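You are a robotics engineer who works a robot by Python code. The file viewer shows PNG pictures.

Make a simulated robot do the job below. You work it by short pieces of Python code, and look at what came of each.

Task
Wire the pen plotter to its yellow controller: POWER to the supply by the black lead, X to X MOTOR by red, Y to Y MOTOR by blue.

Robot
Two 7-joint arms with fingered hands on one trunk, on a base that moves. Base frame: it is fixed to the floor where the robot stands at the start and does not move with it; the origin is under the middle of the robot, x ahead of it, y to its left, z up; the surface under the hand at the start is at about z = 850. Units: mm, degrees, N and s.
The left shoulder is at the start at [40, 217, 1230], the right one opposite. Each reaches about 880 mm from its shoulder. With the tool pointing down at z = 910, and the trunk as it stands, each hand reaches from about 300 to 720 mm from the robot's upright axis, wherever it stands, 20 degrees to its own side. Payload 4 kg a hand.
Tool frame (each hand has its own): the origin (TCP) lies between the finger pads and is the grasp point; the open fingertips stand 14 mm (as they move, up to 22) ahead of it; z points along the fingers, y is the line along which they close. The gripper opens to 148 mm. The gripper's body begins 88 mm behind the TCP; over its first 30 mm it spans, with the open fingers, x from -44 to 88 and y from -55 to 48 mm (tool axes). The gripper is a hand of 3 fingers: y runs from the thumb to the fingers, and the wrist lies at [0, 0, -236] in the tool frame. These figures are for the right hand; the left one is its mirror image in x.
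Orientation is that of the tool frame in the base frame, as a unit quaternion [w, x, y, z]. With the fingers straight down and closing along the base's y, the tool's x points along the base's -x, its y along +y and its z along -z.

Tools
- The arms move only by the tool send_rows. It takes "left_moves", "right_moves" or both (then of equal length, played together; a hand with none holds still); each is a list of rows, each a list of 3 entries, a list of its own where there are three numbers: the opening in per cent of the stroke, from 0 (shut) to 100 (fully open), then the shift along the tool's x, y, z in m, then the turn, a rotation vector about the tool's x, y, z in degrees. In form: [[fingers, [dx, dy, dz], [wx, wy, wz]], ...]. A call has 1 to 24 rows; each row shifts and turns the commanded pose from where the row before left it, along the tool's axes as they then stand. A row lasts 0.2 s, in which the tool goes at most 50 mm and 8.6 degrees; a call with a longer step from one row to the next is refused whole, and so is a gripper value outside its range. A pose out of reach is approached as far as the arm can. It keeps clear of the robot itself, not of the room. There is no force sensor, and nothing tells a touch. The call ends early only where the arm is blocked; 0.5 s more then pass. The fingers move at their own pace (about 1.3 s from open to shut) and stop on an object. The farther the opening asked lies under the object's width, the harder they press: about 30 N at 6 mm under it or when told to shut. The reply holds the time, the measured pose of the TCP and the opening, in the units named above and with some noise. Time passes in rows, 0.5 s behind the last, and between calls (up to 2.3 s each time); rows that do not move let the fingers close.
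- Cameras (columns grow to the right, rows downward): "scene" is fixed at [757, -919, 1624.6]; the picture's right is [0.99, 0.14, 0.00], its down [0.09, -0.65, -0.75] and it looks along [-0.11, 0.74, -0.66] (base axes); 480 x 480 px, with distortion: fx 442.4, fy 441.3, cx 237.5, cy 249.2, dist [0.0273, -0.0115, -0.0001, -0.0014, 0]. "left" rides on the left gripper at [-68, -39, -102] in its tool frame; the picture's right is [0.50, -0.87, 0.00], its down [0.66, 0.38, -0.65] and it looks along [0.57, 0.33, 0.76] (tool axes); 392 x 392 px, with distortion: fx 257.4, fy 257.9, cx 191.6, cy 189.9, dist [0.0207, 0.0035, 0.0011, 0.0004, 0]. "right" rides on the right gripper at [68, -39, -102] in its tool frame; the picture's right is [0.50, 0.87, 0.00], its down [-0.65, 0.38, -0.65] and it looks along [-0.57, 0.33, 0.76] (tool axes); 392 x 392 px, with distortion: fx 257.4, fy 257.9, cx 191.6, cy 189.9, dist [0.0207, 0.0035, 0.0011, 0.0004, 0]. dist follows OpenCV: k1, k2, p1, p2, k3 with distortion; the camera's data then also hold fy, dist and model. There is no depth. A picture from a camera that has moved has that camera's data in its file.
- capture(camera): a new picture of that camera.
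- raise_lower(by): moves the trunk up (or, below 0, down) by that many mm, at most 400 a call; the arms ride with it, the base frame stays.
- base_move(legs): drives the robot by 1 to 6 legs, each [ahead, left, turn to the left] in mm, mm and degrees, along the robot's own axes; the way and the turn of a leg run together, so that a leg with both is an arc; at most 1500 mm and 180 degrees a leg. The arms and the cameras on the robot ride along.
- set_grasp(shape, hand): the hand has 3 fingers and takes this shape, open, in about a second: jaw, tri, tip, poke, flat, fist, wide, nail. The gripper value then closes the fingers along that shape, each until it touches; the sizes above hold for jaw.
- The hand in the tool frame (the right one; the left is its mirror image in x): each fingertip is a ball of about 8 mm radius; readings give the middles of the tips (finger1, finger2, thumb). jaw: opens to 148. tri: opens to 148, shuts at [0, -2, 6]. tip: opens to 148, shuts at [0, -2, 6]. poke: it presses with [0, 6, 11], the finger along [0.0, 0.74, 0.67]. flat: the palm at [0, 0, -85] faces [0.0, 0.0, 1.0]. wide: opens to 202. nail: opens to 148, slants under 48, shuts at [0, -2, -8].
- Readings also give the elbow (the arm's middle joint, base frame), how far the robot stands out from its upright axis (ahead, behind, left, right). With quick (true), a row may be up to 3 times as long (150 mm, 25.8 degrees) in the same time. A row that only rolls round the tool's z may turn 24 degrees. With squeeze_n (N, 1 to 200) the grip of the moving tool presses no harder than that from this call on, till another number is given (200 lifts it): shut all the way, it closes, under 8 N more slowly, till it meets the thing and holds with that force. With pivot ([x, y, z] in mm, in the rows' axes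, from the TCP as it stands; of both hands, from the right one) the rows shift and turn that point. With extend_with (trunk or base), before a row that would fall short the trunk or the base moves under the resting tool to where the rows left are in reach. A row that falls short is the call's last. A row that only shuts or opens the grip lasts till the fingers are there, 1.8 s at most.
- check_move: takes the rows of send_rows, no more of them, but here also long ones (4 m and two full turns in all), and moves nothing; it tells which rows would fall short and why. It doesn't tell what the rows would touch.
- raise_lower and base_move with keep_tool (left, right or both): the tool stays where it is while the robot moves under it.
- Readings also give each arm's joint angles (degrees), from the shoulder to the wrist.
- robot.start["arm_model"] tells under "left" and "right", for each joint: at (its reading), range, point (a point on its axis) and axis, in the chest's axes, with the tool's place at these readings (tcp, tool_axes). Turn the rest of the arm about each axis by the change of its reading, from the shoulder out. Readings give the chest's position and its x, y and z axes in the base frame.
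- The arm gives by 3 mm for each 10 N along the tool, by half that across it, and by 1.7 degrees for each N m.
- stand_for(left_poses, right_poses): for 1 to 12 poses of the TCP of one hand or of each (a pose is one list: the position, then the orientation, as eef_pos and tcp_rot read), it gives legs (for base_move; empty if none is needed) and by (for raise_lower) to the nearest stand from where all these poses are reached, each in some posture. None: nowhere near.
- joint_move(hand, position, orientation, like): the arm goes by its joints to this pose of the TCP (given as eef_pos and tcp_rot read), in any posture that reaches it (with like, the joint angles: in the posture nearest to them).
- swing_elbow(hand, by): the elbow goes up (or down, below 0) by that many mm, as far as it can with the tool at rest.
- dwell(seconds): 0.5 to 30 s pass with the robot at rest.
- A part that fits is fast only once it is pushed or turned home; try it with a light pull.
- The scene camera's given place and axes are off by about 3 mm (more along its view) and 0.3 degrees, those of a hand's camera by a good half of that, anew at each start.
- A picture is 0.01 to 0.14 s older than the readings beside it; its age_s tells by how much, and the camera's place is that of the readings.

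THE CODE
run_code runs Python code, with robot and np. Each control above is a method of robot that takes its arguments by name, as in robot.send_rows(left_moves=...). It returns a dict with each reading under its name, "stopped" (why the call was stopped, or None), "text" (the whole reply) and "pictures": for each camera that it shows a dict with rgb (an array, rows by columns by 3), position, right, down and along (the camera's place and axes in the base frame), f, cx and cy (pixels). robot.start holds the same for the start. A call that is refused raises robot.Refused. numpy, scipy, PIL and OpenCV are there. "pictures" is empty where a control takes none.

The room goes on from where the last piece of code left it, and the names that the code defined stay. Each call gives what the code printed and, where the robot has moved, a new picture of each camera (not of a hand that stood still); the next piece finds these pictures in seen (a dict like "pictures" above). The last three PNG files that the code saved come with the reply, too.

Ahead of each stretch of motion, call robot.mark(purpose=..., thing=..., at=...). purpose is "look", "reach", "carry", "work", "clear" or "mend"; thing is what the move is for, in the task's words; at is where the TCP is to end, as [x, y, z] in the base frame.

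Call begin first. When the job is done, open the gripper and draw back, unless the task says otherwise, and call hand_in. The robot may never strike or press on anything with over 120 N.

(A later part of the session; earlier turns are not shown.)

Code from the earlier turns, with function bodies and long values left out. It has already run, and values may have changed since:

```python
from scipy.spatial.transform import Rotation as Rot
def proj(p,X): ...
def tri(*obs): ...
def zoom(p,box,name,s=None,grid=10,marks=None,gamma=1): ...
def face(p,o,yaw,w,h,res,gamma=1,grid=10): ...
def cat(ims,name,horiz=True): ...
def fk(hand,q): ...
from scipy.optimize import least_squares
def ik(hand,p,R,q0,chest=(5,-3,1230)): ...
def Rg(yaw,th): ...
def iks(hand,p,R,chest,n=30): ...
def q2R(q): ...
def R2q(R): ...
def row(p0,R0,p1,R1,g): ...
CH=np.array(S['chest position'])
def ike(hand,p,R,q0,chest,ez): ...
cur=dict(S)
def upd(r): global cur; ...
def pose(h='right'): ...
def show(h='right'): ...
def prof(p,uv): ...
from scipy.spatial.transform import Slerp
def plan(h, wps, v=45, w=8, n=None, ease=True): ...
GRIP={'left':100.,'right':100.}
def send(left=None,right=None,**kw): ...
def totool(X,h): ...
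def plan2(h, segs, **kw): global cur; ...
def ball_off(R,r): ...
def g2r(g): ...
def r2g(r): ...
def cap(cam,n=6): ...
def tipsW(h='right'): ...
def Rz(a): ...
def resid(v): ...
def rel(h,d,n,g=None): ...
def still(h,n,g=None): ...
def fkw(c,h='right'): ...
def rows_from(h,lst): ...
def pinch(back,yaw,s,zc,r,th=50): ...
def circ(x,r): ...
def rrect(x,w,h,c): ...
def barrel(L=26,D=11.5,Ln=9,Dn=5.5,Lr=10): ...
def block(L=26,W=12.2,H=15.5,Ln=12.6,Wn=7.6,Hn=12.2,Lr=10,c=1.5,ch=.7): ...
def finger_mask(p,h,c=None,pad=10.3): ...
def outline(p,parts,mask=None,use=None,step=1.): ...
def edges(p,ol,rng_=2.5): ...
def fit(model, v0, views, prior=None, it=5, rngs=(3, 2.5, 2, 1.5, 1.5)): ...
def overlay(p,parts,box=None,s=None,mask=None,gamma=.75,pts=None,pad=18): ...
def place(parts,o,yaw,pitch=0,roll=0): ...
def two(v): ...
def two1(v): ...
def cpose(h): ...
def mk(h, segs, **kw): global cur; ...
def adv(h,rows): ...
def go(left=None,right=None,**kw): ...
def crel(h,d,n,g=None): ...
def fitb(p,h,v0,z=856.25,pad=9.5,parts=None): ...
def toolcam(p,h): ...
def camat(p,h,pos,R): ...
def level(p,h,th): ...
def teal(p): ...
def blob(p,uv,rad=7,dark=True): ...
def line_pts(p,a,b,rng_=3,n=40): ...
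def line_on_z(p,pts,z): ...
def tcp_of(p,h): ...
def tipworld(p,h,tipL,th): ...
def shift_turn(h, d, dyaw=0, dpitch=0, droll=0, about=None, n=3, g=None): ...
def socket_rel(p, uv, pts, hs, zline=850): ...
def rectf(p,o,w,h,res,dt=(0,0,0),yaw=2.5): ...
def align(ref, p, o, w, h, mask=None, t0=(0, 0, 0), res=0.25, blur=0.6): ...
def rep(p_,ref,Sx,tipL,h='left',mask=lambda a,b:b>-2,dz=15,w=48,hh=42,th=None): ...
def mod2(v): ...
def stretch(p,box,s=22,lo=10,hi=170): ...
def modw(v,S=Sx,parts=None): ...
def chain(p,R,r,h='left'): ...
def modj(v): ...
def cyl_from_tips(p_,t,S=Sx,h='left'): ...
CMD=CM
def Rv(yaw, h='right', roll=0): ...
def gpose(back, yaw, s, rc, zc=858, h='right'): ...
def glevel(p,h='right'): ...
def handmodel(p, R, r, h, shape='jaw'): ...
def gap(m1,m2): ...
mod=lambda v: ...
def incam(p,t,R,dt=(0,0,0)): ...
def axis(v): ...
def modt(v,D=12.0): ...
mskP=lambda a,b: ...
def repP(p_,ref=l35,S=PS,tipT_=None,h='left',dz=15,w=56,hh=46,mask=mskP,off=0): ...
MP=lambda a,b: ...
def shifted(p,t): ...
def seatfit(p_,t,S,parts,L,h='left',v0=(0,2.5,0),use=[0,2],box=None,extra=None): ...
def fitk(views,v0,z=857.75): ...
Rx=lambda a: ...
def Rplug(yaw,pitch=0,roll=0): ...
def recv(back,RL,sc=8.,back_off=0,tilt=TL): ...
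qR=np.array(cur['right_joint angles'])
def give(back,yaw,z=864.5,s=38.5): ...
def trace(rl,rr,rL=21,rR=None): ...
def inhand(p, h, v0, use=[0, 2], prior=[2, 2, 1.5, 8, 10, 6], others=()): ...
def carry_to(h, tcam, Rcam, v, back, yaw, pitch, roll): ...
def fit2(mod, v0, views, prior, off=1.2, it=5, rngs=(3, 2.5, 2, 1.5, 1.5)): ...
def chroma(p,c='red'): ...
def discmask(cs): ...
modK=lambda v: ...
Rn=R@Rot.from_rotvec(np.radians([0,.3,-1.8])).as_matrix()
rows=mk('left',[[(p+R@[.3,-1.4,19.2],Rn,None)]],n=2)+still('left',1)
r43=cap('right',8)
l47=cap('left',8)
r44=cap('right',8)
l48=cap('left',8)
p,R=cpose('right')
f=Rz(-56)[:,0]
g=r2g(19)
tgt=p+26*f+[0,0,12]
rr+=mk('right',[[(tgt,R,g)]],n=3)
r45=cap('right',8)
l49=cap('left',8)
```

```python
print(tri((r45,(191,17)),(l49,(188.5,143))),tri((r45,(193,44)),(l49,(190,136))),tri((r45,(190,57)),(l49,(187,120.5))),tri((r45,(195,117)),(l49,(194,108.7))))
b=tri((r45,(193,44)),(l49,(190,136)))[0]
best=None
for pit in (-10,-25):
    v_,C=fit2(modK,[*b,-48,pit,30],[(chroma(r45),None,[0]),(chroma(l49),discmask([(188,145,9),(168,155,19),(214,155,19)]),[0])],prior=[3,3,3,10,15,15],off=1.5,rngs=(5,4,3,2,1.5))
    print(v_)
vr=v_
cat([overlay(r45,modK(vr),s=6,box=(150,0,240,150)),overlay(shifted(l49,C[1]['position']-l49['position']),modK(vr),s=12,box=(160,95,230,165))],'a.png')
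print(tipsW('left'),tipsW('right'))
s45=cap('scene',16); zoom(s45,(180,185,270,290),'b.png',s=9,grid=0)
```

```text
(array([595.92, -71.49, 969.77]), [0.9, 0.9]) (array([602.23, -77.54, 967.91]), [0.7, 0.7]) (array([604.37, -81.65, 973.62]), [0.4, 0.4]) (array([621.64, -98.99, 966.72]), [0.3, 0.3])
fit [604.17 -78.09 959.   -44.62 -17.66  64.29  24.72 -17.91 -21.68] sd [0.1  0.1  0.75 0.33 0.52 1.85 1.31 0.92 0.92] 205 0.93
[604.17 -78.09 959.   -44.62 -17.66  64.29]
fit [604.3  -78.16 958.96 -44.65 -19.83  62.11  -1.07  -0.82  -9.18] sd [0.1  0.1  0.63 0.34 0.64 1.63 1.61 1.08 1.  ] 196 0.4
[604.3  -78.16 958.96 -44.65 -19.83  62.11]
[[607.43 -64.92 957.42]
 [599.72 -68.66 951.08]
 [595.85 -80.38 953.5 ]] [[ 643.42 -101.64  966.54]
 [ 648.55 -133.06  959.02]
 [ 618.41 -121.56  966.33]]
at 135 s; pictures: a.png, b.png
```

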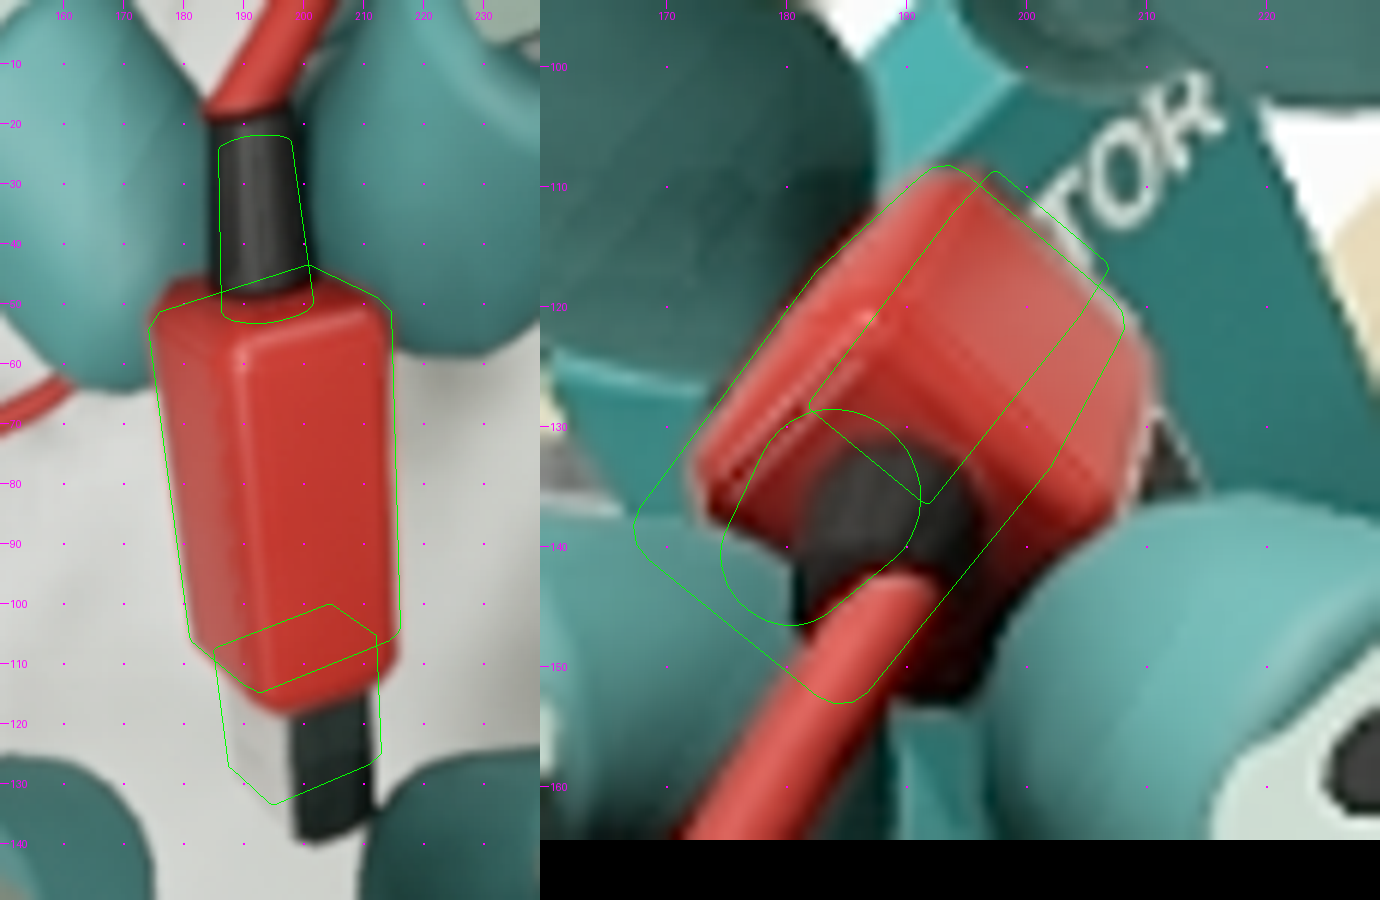

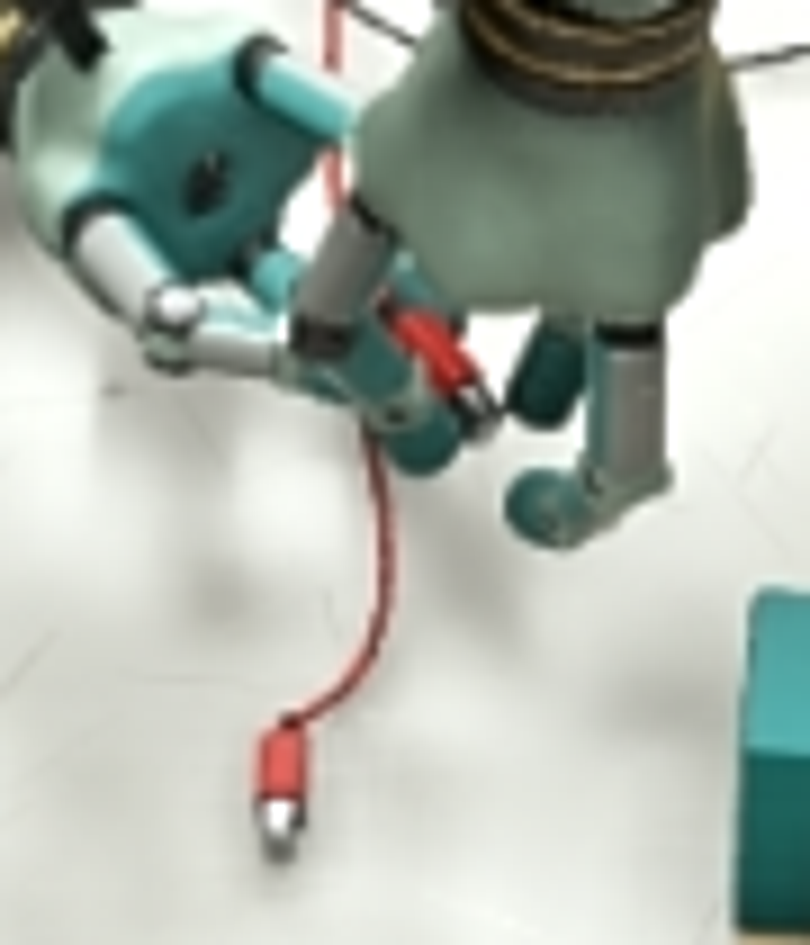

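```python
BLOCK=block(L=26.9,W=12.0,H=15.4)
def pts_fit(v0,obs,off=1.2,prior=(10,10,10,30,30,30)):
    # obs: (picture index, picture, point in the plug frame, pixel, sigma)
    def f(v):
        R=Rplug(*v[3:6]); o=[]
        for i,p,X,u,s in obs: o+=list((proj(shifted(p,v[6:9]*i),[v[:3]+R@np.array(X,float)])[0]-u)/s)
        return np.r_[o,v[6:9]/off,(v[:6]-v0)/prior]
    r=least_squares(f,np.r_[v0,0,0,0]); print(r.x,np.sqrt(np.diag(np.linalg.inv(r.jac.T@r.jac))),r.fun[:2*len(obs)].round(1)); return r.x
w2,h2=5.6,7.3
obs=[(0,r45,[.4,w2,h2],(190,56.5),.8),(0,r45,[26.5,w2,h2],(195.5,117.5),.8),(0,r45,[.4,w2,-h2],(213,51),1),(0,r45,[26.5,w2,-h2],(215,110),1),(0,r45,[.4,-w2,h2],(175.5,51),1),(0,r45,[26.5,-w2,h2],(182.5,107),1),
     (0,r45,[39.3,3.6,6],(199.5,139.5),1),(0,r45,[39.3,3.6,-6],(211.5,135.5),1),(0,r45,[-10,0,0],(191,18),1.5),
     (1,l49,[.4,w2,h2],(187,120.5),.7),(1,l49,[26.5,w2,h2],(194,109),.8),(1,l49,[.4,w2,-h2],(173,134.5),1),(1,l49,[.4,-w2,h2],(207,136.5),1),(1,l49,[26.5,-w2,h2],(210,124.5),1),(1,l49,[-10,0,0],(188.5,144),1.5)]
x=pts_fit(np.array([602,-77.5,968,-45,-16,45.]),obs); vr=x[:6]
cat([overlay(r45,modK(vr),s=6,box=(150,0,240,150)),overlay(shifted(l49,x[6:9]),modK(vr),s=12,box=(160,95,230,165))],'a.png')
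```

```text
[604.76 -77.59 963.99 -44.91 -16.05  63.17  -2.23   1.6   -0.55] [0.18 0.16 0.95 0.44 0.72 1.2  0.92 0.57 0.88] [-3.7  1.7 -3.2  0.6  4.9 -1.6  4.  -1.3 -0.6  0.9 -0.4  2.4 -4.  -0.8
  3.8 -4.3  1.9  2.3  2.  -1.   1.6 -0.9 -2.2  7.4 -0.8 -1.7  0.3 -3.3
 -2.5  0.9]
at 135 s; pictures: a.png
```

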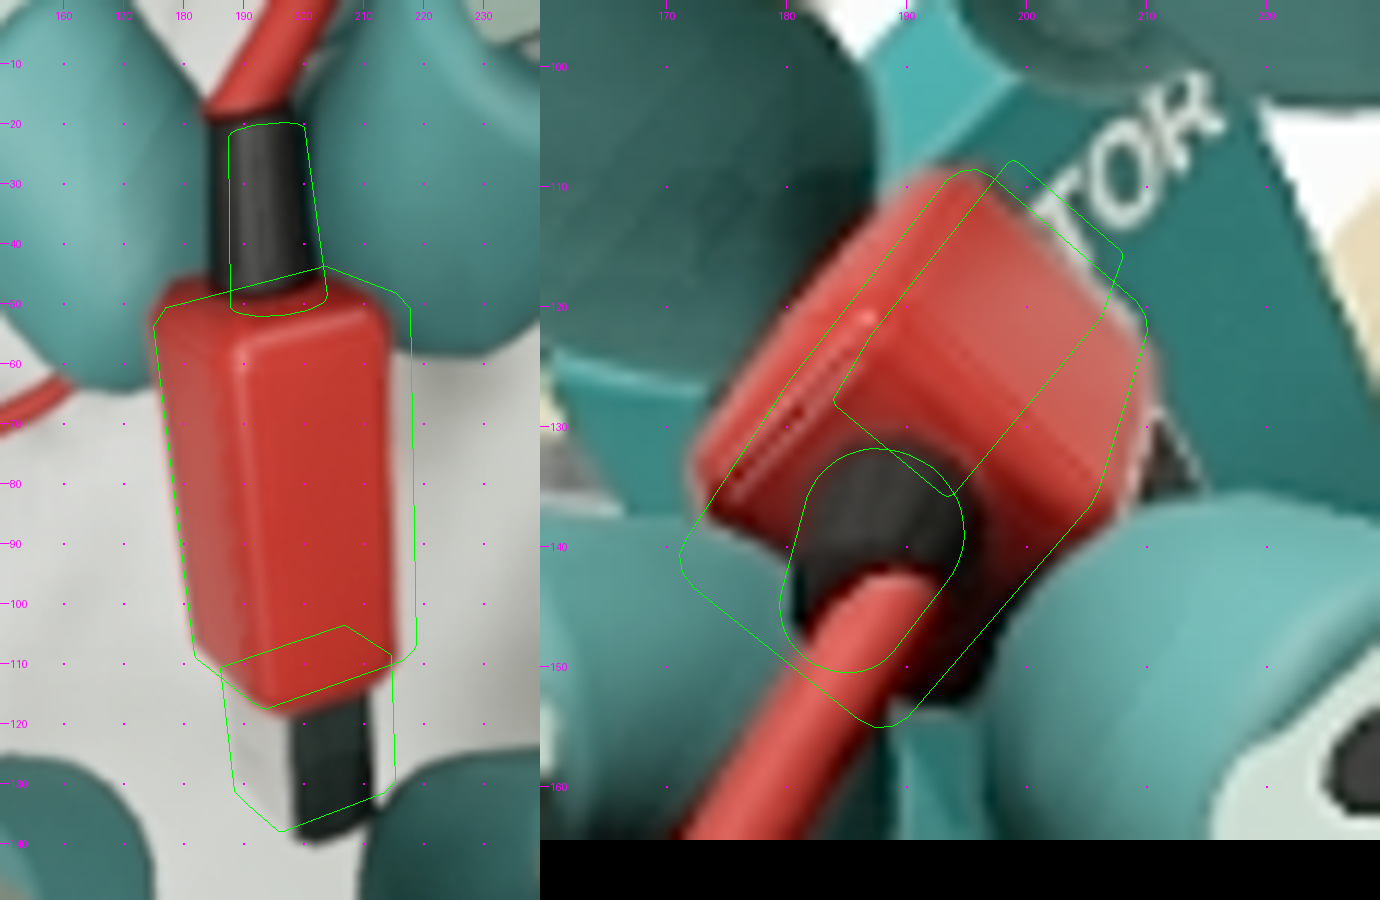

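```python
obs=[(0,r45,[.4,-w2,h2],(190,56.5),.8),(0,r45,[26.5,-w2,h2],(195.5,117.5),.8),(0,r45,[.4,w2,h2],(213,51),1),(0,r45,[26.5,w2,h2],(215,110),1),(0,r45,[.4,-w2,-h2],(175.5,51),1),(0,r45,[26.5,-w2,-h2],(182.5,107),1),
     (0,r45,[39.3,-3.6,6],(199.5,139.5),1),(0,r45,[39.3,3.6,6],(211.5,135.5),1),(0,r45,[-10,0,0],(191,18),1.5),
     (1,l49,[.4,-w2,h2],(187,120.5),.7),(1,l49,[26.5,-w2,h2],(194,109),.8),(1,l49,[.4,w2,h2],(173,134.5),1),(1,l49,[.4,-w2,-h2],(207,136.5),1),(1,l49,[26.5,-w2,-h2],(210,124.5),1),(1,l49,[-10,0,0],(188.5,144),1.5)]
x=pts_fit(np.array([602,-77.5,968,-45,-16,-27.]),obs); vr=x[:6]
cat([overlay(r45,modK(vr),s=6,box=(150,0,240,150)),overlay(shifted(l49,x[6:9]),modK(vr),s=12,box=(160,95,230,165))],'a.png')
Rp=Rplug(*vr[3:]); print('left tips in plug frame',(tipsW('left')-vr[:3])@Rp,'right tips',(tipsW('right')-vr[:3])@Rp)
```

```text
[603.8  -78.09 964.19 -44.5  -15.6  -24.74  -2.12   1.81  -0.37] [0.18 0.17 0.93 0.45 0.7  1.12 0.92 0.57 0.86] [-0.8  0.7 -0.3  0.5  0.8 -0.4  1.   0.9 -0.9 -1.4 -0.4 -0.1  0.4 -0.4
  0.8 -0.9  0.   1.8 -0.9 -1.8 -1.  -1.7 -0.8  1.5  1.9  2.9  2.2  0.5
 -0.7  0.5]
left tips in plug frame [[ -4.58  14.33  -2.55]
 [ -5.65   9.87 -12.17]
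 [ -1.04  -1.77 -13.36]] right tips [[ 42.48   3.98  17.58]
 [ 69.24 -12.96   9.4 ]
 [ 38.81 -24.31   3.17]]
at 135 s; pictures: a.png
```

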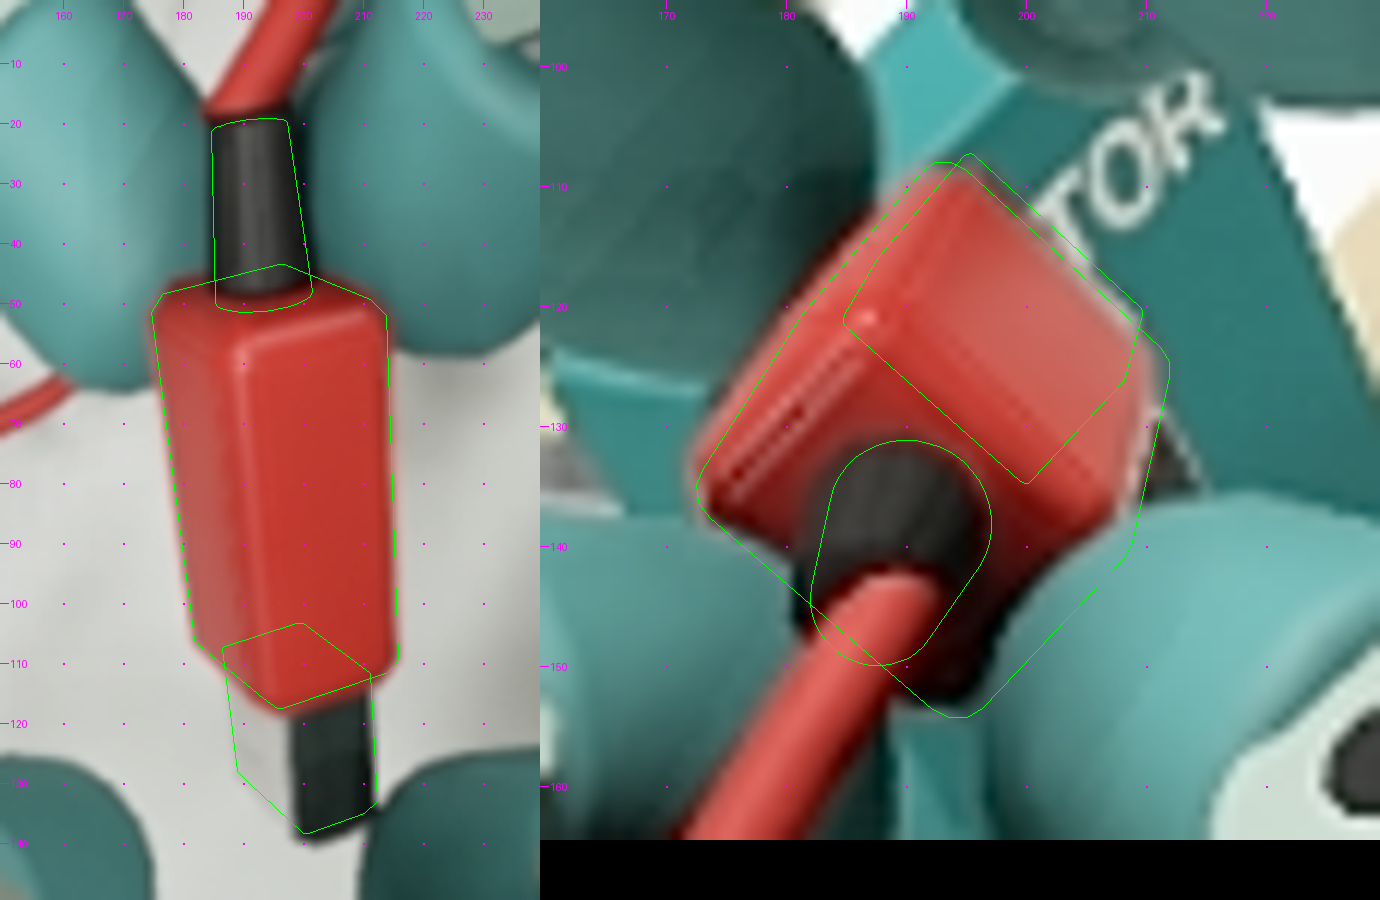

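```python
CH=np.array(cur['chest'][0]) if np.ndim(cur['chest'])==2 else np.array(cur['chest']); print(CH)
qR=np.array(cur['right_joint angles']); mL=handmodel(*pose('left'),11,'left')
pinP=vr[:3]+Rp@[32,0,0]
print(np.degrees(Rot.from_matrix(CMD['right'][1]@Rv(0).T).as_euler('ZYX')))
for roll in (-25,-18,-12):
  for pit in (-12,-4,4,10):
    Rh=Rplug(-44.5,pit,roll); R=Rh@Rv(0); p=pinP+Rh@[6.8,0,5]
    q,e,el=ike('right',p,R,qR,CH,1190); print(roll,pit,p.round(),q.round(),round(e,1),gap(mL,handmodel(p,R,21,'right'))[:2])
```

```text
Traceback (most recent call last):
  File "code125", line 1, in <module>
    CH=np.array(cur['chest'][0]) if np.ndim(cur['chest'])==2 else np.array(cur['chest']); print(CH)
                                            ~~~^^^^^^^^^
KeyError: 'chest'
at 135 s; pictures: none, as the robot has not moved
```

```python
CH=np.array(cur['chest position']); print(CH)
qR=np.array(cur['right_joint angles']); mL=handmodel(*pose('left'),11,'left')
pinP=vr[:3]+Rp@[32,0,0]
print(Rot.from_matrix(CMD['right'][1]@Rv(0).T).as_euler('ZYX',degrees=True))
for roll in (-25,-18,-12):
  for pit in (-12,-4,4,10):
    Rh=Rplug(-44.5,pit,roll); R=Rh@Rv(0); p=pinP+Rh@[6.8,0,5]
    q,e,el=ike('right',p,R,qR,CH,1190); print(roll,pit,p.round(),q.round(),round(e,1),gap(mL,handmodel(p,R,21,'right'))[:2])
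```

```text
[   6.6    1.1 1228.1]
[-50.75  14.04   0.4 ]
-25 -12 [ 633. -104.  959.] [  86.   -8. -100.   11.  143. -130.   46.] 43.4 [(('f20', 'f10'), np.float64(12.3)), (('f10', 'f10'), np.float64(13.2))]
-25 -4 [ 632. -103.  960.] [  87.  -10. -104.   11.  140. -127.   48.] 32.2 [(('f20', 'f10'), np.float64(13.3)), (('f10', 'f10'), np.float64(14.0))]
-25 4 [ 632. -103.  961.] [  86.  -12. -104.   11.  133. -126.   51.] 22.0 [(('th0', 'th0'), np.float64(13.8)), (('f20', 'f10'), np.float64(14.3))]
-25 10 [ 631. -102.  961.] [  86.  -14. -107.   11.  131. -125.   54.] 15.0 [(('th0', 'th0'), np.float64(12.7)), (('f20', 'f10'), np.float64(14.9))]
-18 -12 [ 632. -104.  959.] [  87.   -6. -100.   11.  144. -125.   44.] 28.3 [(('f10', 'f10'), np.float64(13.1)), (('f20', 'f10'), np.float64(13.4))]
-18 -4 [ 632. -104.  960.] [  87.   -8. -101.   11.  138. -124.   46.] 16.5 [(('f10', 'f10'), np.float64(13.5)), (('f20', 'f10'), np.float64(14.0))]
-18 4 [ 631. -103.  961.] [  87.  -11. -102.   11.  132. -122.   48.] 5.6 [(('th0', 'th0'), np.float64(13.6)), (('f10', 'f10'), np.float64(13.7))]
-18 10 [ 631. -103.  961.] [  82.   -8.  -69.   22.  101. -133.   61.] 0.0 [(('th0', 'th0'), np.float64(12.7)), (('f10', 'f10'), np.float64(14.0))]
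-12 -12 [ 632. -104.  959.] [  87.   -5.  -99.   11.  144. -122.   41.] 15.4 [(('f10', 'f10'), np.float64(13.1)), (('f20', 'f10'), np.float64(14.3))]
-12 -4 [ 632. -104.  960.] [  87.   -7.  -98.   11.  136. -121.   43.] 3.1 [(('f10', 'f10'), np.float64(13.1)), (('th0', 'th0'), np.float64(14.1))]
-12 4 [ 631. -103.  961.] [  82.    0.  -76.   34.  114. -129.   63.] 0.0 [(('f10', 'f10'), np.float64(13.0)), (('th0', 'th0'), np.float64(13.4))]
-12 10 [ 631. -103.  962.] [  83.    2.  -81.   43.  113. -127.   70.] 0.0 [(('th0', 'th0'), np.float64(12.7)), (('f10', 'f10'), np.float64(13.0))]
at 135 s; pictures: none, as the robot has not moved
```

```python
def plugdist(m,v):
    X=(m[0]-v[:3])@Rplug(*v[3:6]); o=[]
    for c,h in (([13.45,0,0],[13.45,6,7.7]),([33.2,0,0],[6.3,3.8,6.15])):
        o.append(np.linalg.norm(np.clip(abs(X-c)-h,0,None),axis=1)-m[1])
    d=np.min(o,0); i=d.argmin(); return m[2][i],round(d[i],1)
t45r,_=tcp_of(r45,'right'); bias=t45r-CMD['right'][0]; print('bias',bias)
Rh=Rplug(-44.5,6,-15); Rq=Rh@Rv(0); pq=vr[:3]+Rp@[32.7,0,0]+Rh@[6.8,0,5.3]
g=r2g(21)
rr=mk('right',[[(pq-bias+Rh@[7,0,9],Rq,g)]],n=5)
p,R=cpose('right')
for g_,d_,w_ in rr+[[g,list(Rq.T@Rh@[-.0035,0,-.0045]),[0,0,0]]]*2:
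    p=p+R@np.array(d_)*1000; R=R@Rot.from_rotvec(np.radians(w_)).as_matrix(); m=handmodel(p+bias,R,g2r(g_),'right'); print(p.round(),plugdist(m,vr),gap(mL,m)[:1])
print(robot.check_move(right_moves=mk('right',[[(pq-bias+Rh@[7,0,9],Rq,g)],[(pq-bias,Rq,g)]],n=5))['text'])
```

```text
bias [ 2.14  1.21 -1.21]
[ 636. -120.  971.] ('f10', np.float64(2.7)) [(('f10', 'f10'), np.float64(29.2))]
[ 636. -117.  971.] ('f10', np.float64(2.1)) [(('f10', 'f10'), np.float64(26.1))]
[ 636. -113.  972.] ('f10', np.float64(2.7)) [(('f10', 'f10'), np.float64(23.3))]
[ 636. -109.  972.] ('f10', np.float64(4.0)) [(('f10', 'f10'), np.float64(20.8))]
[ 635. -107.  972.] ('f10', np.float64(4.6)) [(('f10', 'f10'), np.float64(19.8))]
[ 633. -106.  967.] ('th0', np.float64(3.7)) [(('f10', 'f10'), np.float64(16.6))]
[ 630. -105.  962.] ('th0', np.float64(2.4)) [(('th0', 'th0'), np.float64(13.8))]
every row is in reach
right fingertips at the last pose, as now bent (base frame): [[633.0, -88.0, 951.0], [641.0, -118.0, 958.0], [611.0, -109.0, 960.0]]
at 135 s; pictures: scene
```

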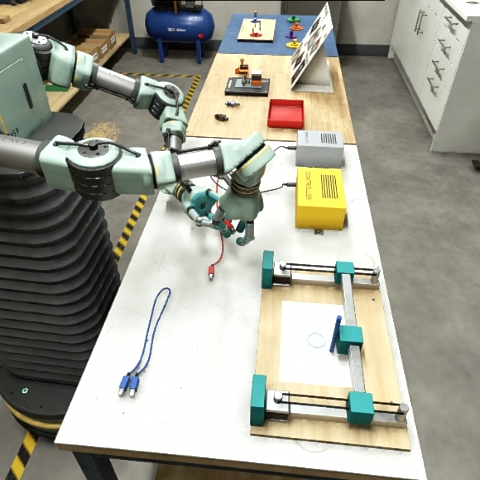

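```python
p,R=cpose('right'); g=r2g(22)
wp=pq-bias+Rh@[6,0,9]
Rm=Slerp([0,1],Rot.from_matrix([R,Rq]))(.4).as_matrix()
robot.mark(purpose='mend',thing='red lead, first plug',at=[float(x) for x in pq])
go(right=mk('right',[[((p*.6+wp*.4)+[2.5,1.5,4],Rm,g),(wp,Rq,g)]],n=5),squeeze_n=4)
r46=cap('right',8); l50=cap('left',8)
cat([overlay(r46,modK(vr),s=6,box=(130,40,260,200)),overlay(shifted(l50,x[6:9]),modK(vr),s=8,box=(135,60,255,180))],'a.png')
```

```text
right meas [ 638.4 -104.6  972.9] -cmd [3.63 2.05 1.21] rot [ 0.18 -0.11  0.14] w 28.9 tips [[18.8, 11.0, 6.4], [-18.3, 10.0, 6.1], [-0.7, -22.4, 4.4]] q [  88.   -4.  -93.   26.  125. -124.   58.] t 137.3
at 137 s; pictures: scene, right, left, a.png
```

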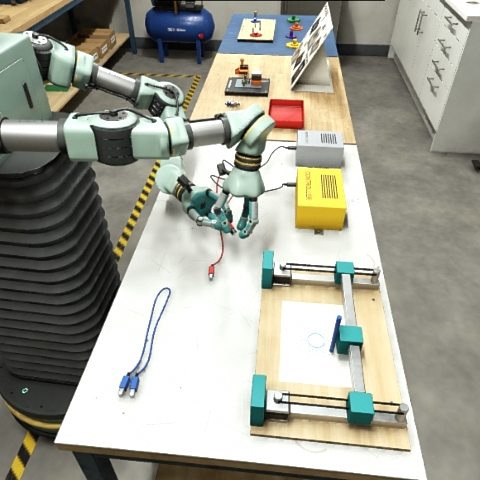

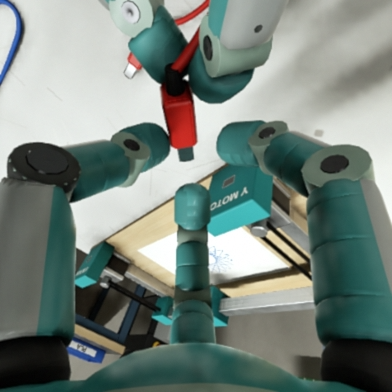

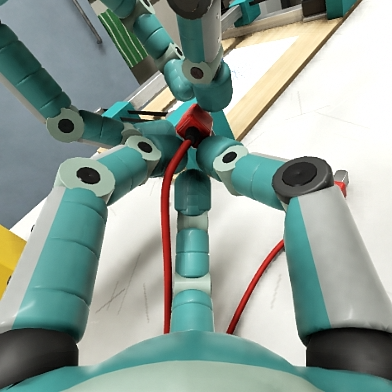

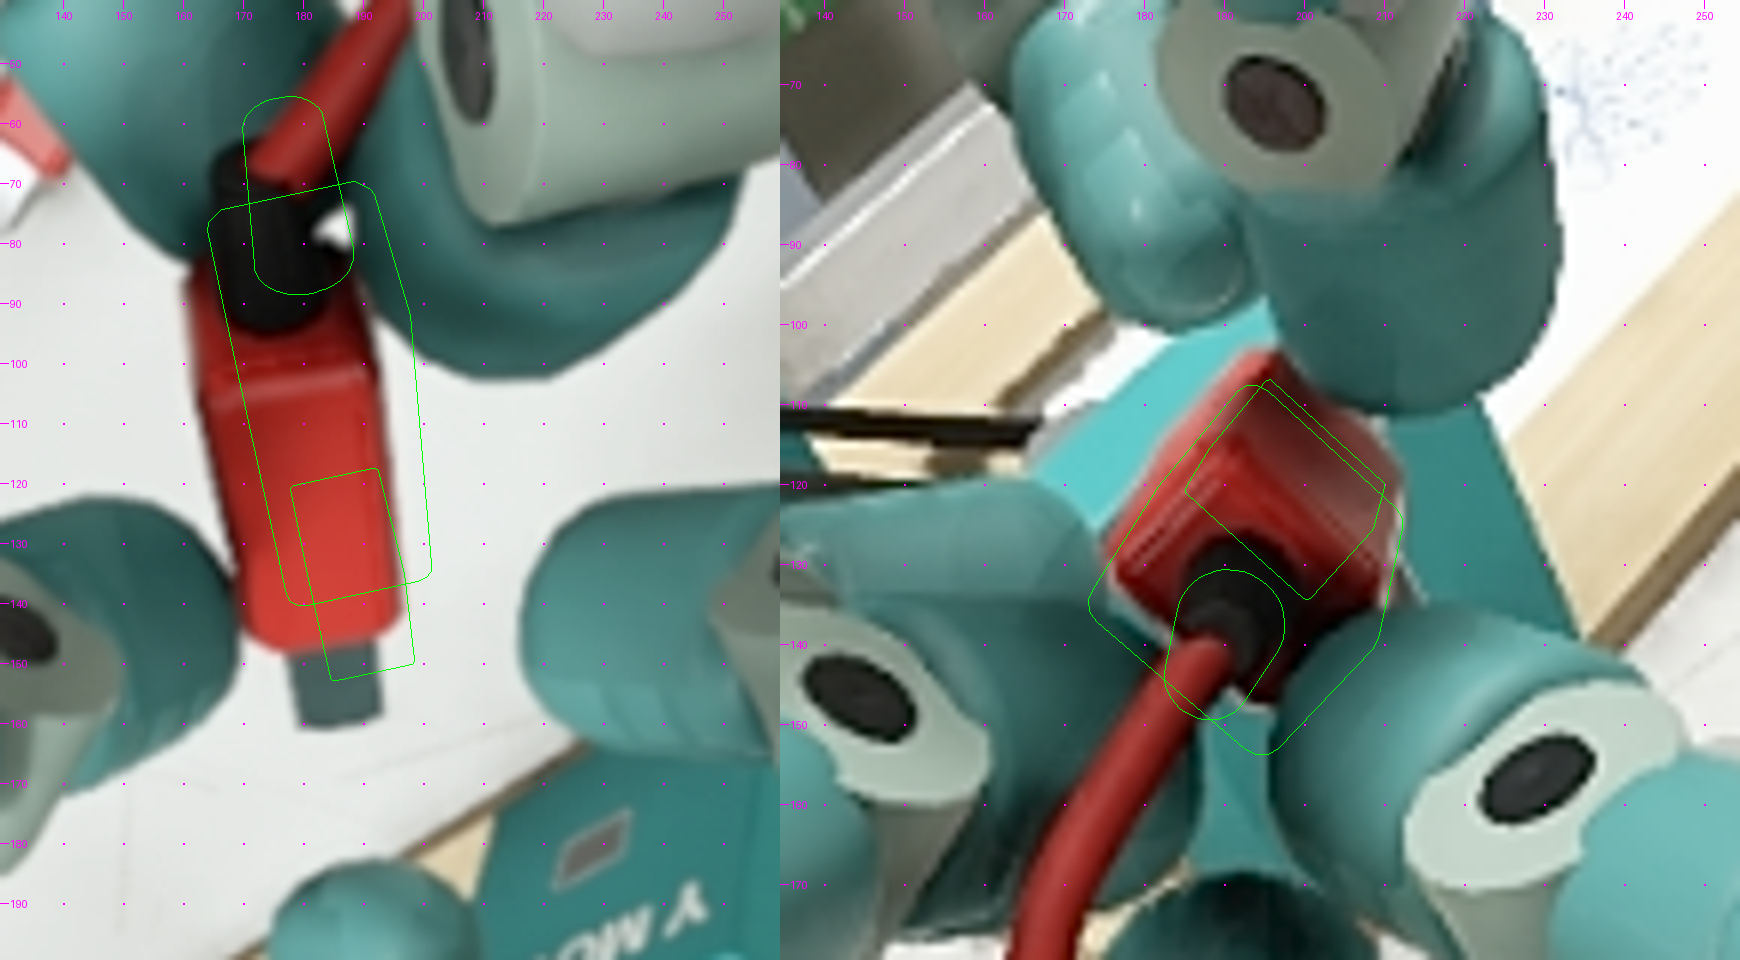

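```python
obs=[(0,r46,[.4,-w2,h2],(164.5,107),1),(0,r46,[26.5,-w2,h2],(171,146.5),1),(0,r46,[.4,w2,h2],(191.5,102),1),(0,r46,[26.5,w2,h2],(195.5,143.5),1),
     (0,r46,[39.3,-3.6,6],(179.5,160.5),.8),(0,r46,[39.3,3.6,6],(193,158.5),.8),(0,r46,[-10,0,0],(172.5,68),1.5),(0,r46,[.4,-w2,-h2],(161,84),1.5),
     (1,l50,[.4,-w2,h2],(190,115.5),1),(1,l50,[26.5,-w2,h2],(196,103.5),.8),(1,l50,[.4,w2,h2],(175.5,130),1),(1,l50,[.4,-w2,-h2],(209.5,132),1.5),(1,l50,[26.5,-w2,-h2],(211.5,119.5),1),(1,l50,[-10,0,0],(190,140),1.5)]
x2=pts_fit(vr.copy(),obs,off=1.5); vr2=x2[:6]
cat([overlay(r46,modK(vr2),s=6,box=(130,40,260,200)),overlay(shifted(l50,x2[6:9]),modK(vr2),s=8,box=(135,60,255,180))],'a.png')
t46r,R46r=tcp_of(r46,'right'); Rp2=Rplug(*vr2[3:])
print('right tips in plug frame',(t46r+np.array(cur['right_fingertips'])@R46r.T-vr2[:3])@Rp2, cur['left_fingertips'],cur['left_width'])
```

```text
[604.97 -82.47 964.12 -44.97 -13.63 -22.21  -2.68   0.45  -0.43] [0.31 0.79 1.18 0.52 0.65 1.32 1.16 0.77 0.96] [-0.5 -0.6  1.9  1.1 -0.3 -0.  -0.2  0.5  0.1 -0.2 -0.3 -0.4 -0.3  1.1
 -0.  -0.7 -0.4 -0.8 -0.6 -1.6 -0.8  0.6  0.9  2.2  2.   0.7  0.   0.2]
right tips in plug frame [[ 28.41  21.96  12.63]
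 [ 56.61  -0.96  20.15]
 [ 24.98 -16.45   9.1 ]] [[-10.6, 6.1, 6.7], [9.0, 5.9, 6.3], [0.1, -10.3, 5.8]] 6.5
at 137 s; pictures: a.png
```

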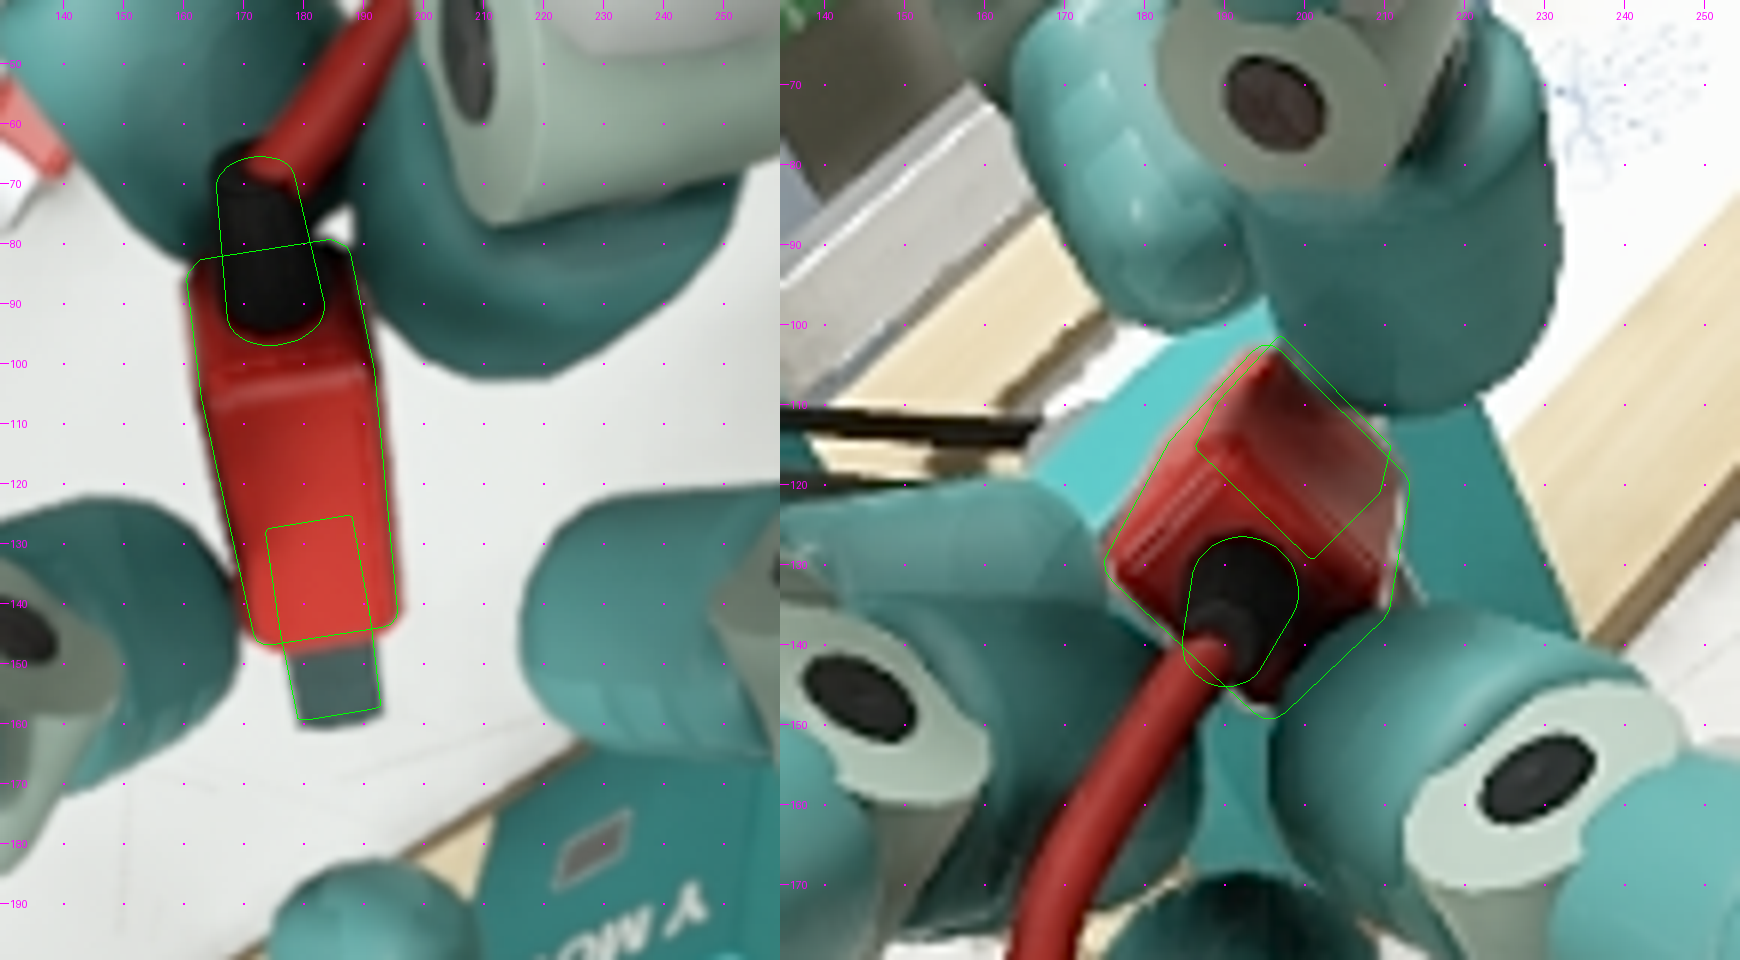

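```python
pq=vr2[:3]+Rp2@[32.7,0,0]+Rh@[6.8,0,5.3]; d=pq-t46r+Rh@[0,-.5,0]; print(d,Rh.T@d)
rows=crel('right',d,2,r2g(21))+still('right',1,r2g(20))
go(right=rows,squeeze_n=4)
r47=cap('right',8); l51=cap('left',8)
cat([zoom(r47,(130,40,260,200),'t.jpg',s=6,marks=proj(r47,tipsW('right'))),zoom(l51,(135,60,255,180),'t.jpg',s=8)],'a.png')
```

```text
[ -5.48  -5.27 -10.46] [ -1.31  -4.65 -11.99]
right meas [ 630.6 -111.3  960.9] -cmd [ 1.31  0.62 -0.33] rot [-0.08 -0.08 -0.01] w 24.4 tips [[17.8, 10.5, 6.3], [-16.9, 10.2, 4.8], [0.3, -19.8, 6.8]] q [  88.   -0.  -94.   35.  126. -123.   63.] t 139.7
at 140 s; pictures: scene, right, a.png
```

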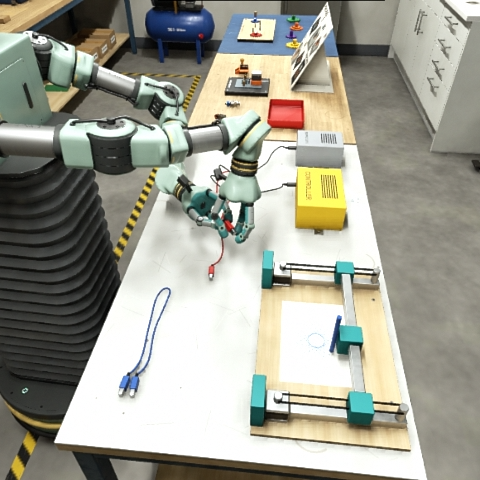

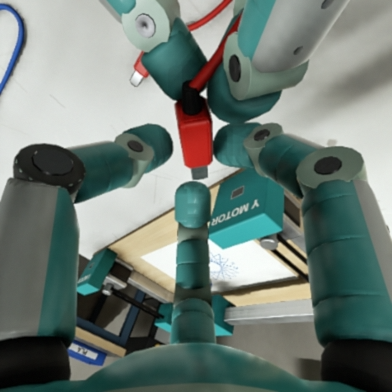

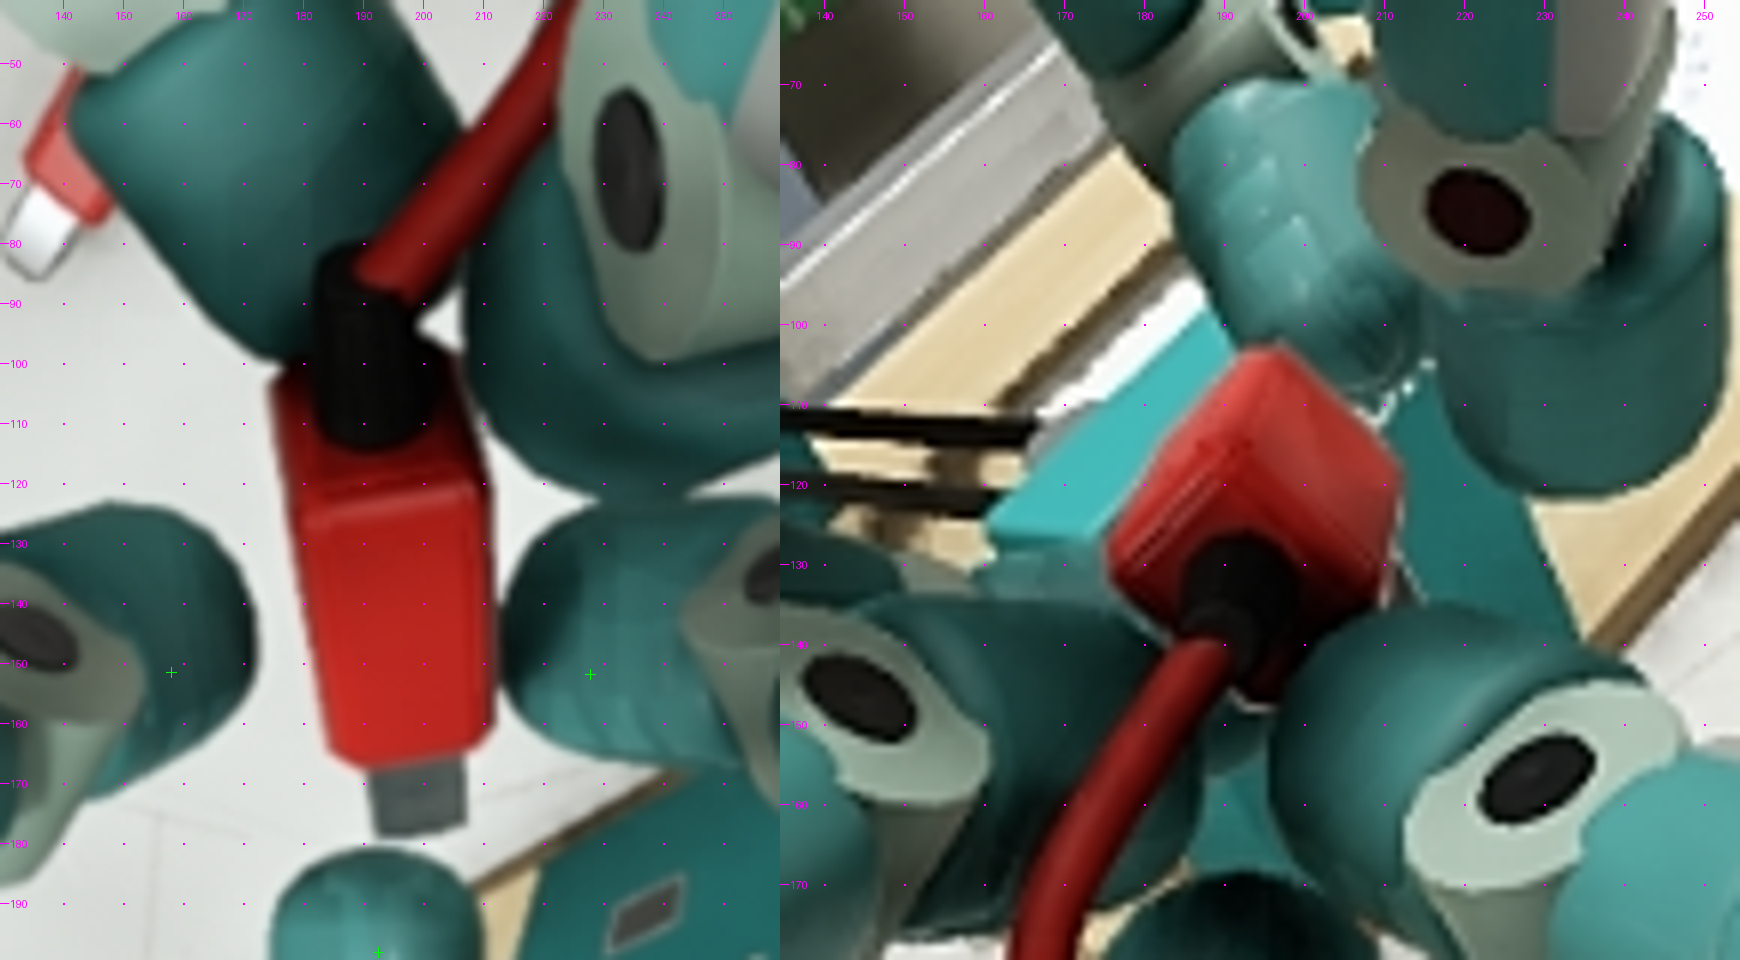

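```python
obs=[(0,r47,[.4,-w2,h2],(180,126.5),1),(0,r47,[26.5,-w2,h2],(185.5,166),1),(0,r47,[.4,w2,h2],(209.5,121.5),1),(0,r47,[26.5,w2,h2],(210.5,163),1),
     (0,r47,[39.3,-3.6,6],(192.7,178.7),.8),(0,r47,[39.3,3.6,6],(206.8,176.8),.8),(0,r47,[-10,0,0],(189.5,86.5),1.5),(0,r47,[.4,-w2,-h2],(174.5,103),1.5),
     (1,l51,[.4,-w2,h2],(190,115.5),1),(1,l51,[26.5,-w2,h2],(196,103.2),.8),(1,l51,[.4,w2,h2],(176,129.5),1),(1,l51,[.4,-w2,-h2],(209.5,132),1.5),(1,l51,[26.5,-w2,-h2],(211.5,119.5),1),(1,l51,[-10,0,0],(190,140),1.5)]
x3=pts_fit(vr2.copy(),obs,off=1.5); vr3=x3[:6]
t47r,R47r=tcp_of(r47,'right'); Rp3=Rplug(*vr3[3:])
print('right tips in plug frame',(t47r+np.array(cur['right_fingertips'])@R47r.T-vr3[:3])@Rp3)
pq=vr3[:3]+Rp3@[32.7,0,0]+Rh@[6.8,0,5.3]; d=pq-t47r+Rh@[0,-.5,0]; print(d,Rh.T@d)
```

```text
[604.32 -83.09 963.89 -44.59 -13.37 -22.22  -3.24  -0.14  -0.66] [0.4  0.78 1.15 0.48 0.64 1.27 1.14 0.75 0.91] [-0.3  0.1  1.2  0.9 -0.5  0.2  0.  -0.1  0.1  0.1 -0.1 -0.4 -0.2  1.1
  0.6 -1.7 -0.2 -0.9 -0.8 -1.4 -1.   1.   1.1  2.1  1.9  0.5  0.3  0.1]
right tips in plug frame [[ 30.03  15.75  -0.8 ]
 [ 56.26  -5.52   7.3 ]
 [ 27.22 -18.71  -6.2 ]]
[2.65 0.74 0.12] [1.37 2.31 0.59]
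at 140 s; pictures: none, as the robot has not moved
```

```python
rows=crel('right',Rh@[1.2,2.3,1.2],1)+still('right',1)+still('right',1,r2g(16.5))+still('right',1,r2g(14.2))+still('right',2,r2g(12))
go(right=rows,squeeze_n=4.5)
r48=cap('right',8); l52=cap('left',8)
cat([zoom(r48,(130,40,260,200),'t.jpg',s=6,marks=proj(r48,tipsW('right'))),zoom(l52,(135,60,255,180),'t.jpg',s=8)],'a.png')
```

```text
right meas [ 631.3 -108.8  963. ] -cmd [-0.57  2.1   1.09] rot [-0.01  0.02  0.07] w 14.1 tips [[10.2, 4.7, 5.0], [-9.4, 5.0, 4.3], [-0.4, -13.2, 4.9]] q [  88.   -1.  -93.   33.  125. -123.   62.] t 141.7
at 142 s; pictures: scene, right, a.png
```

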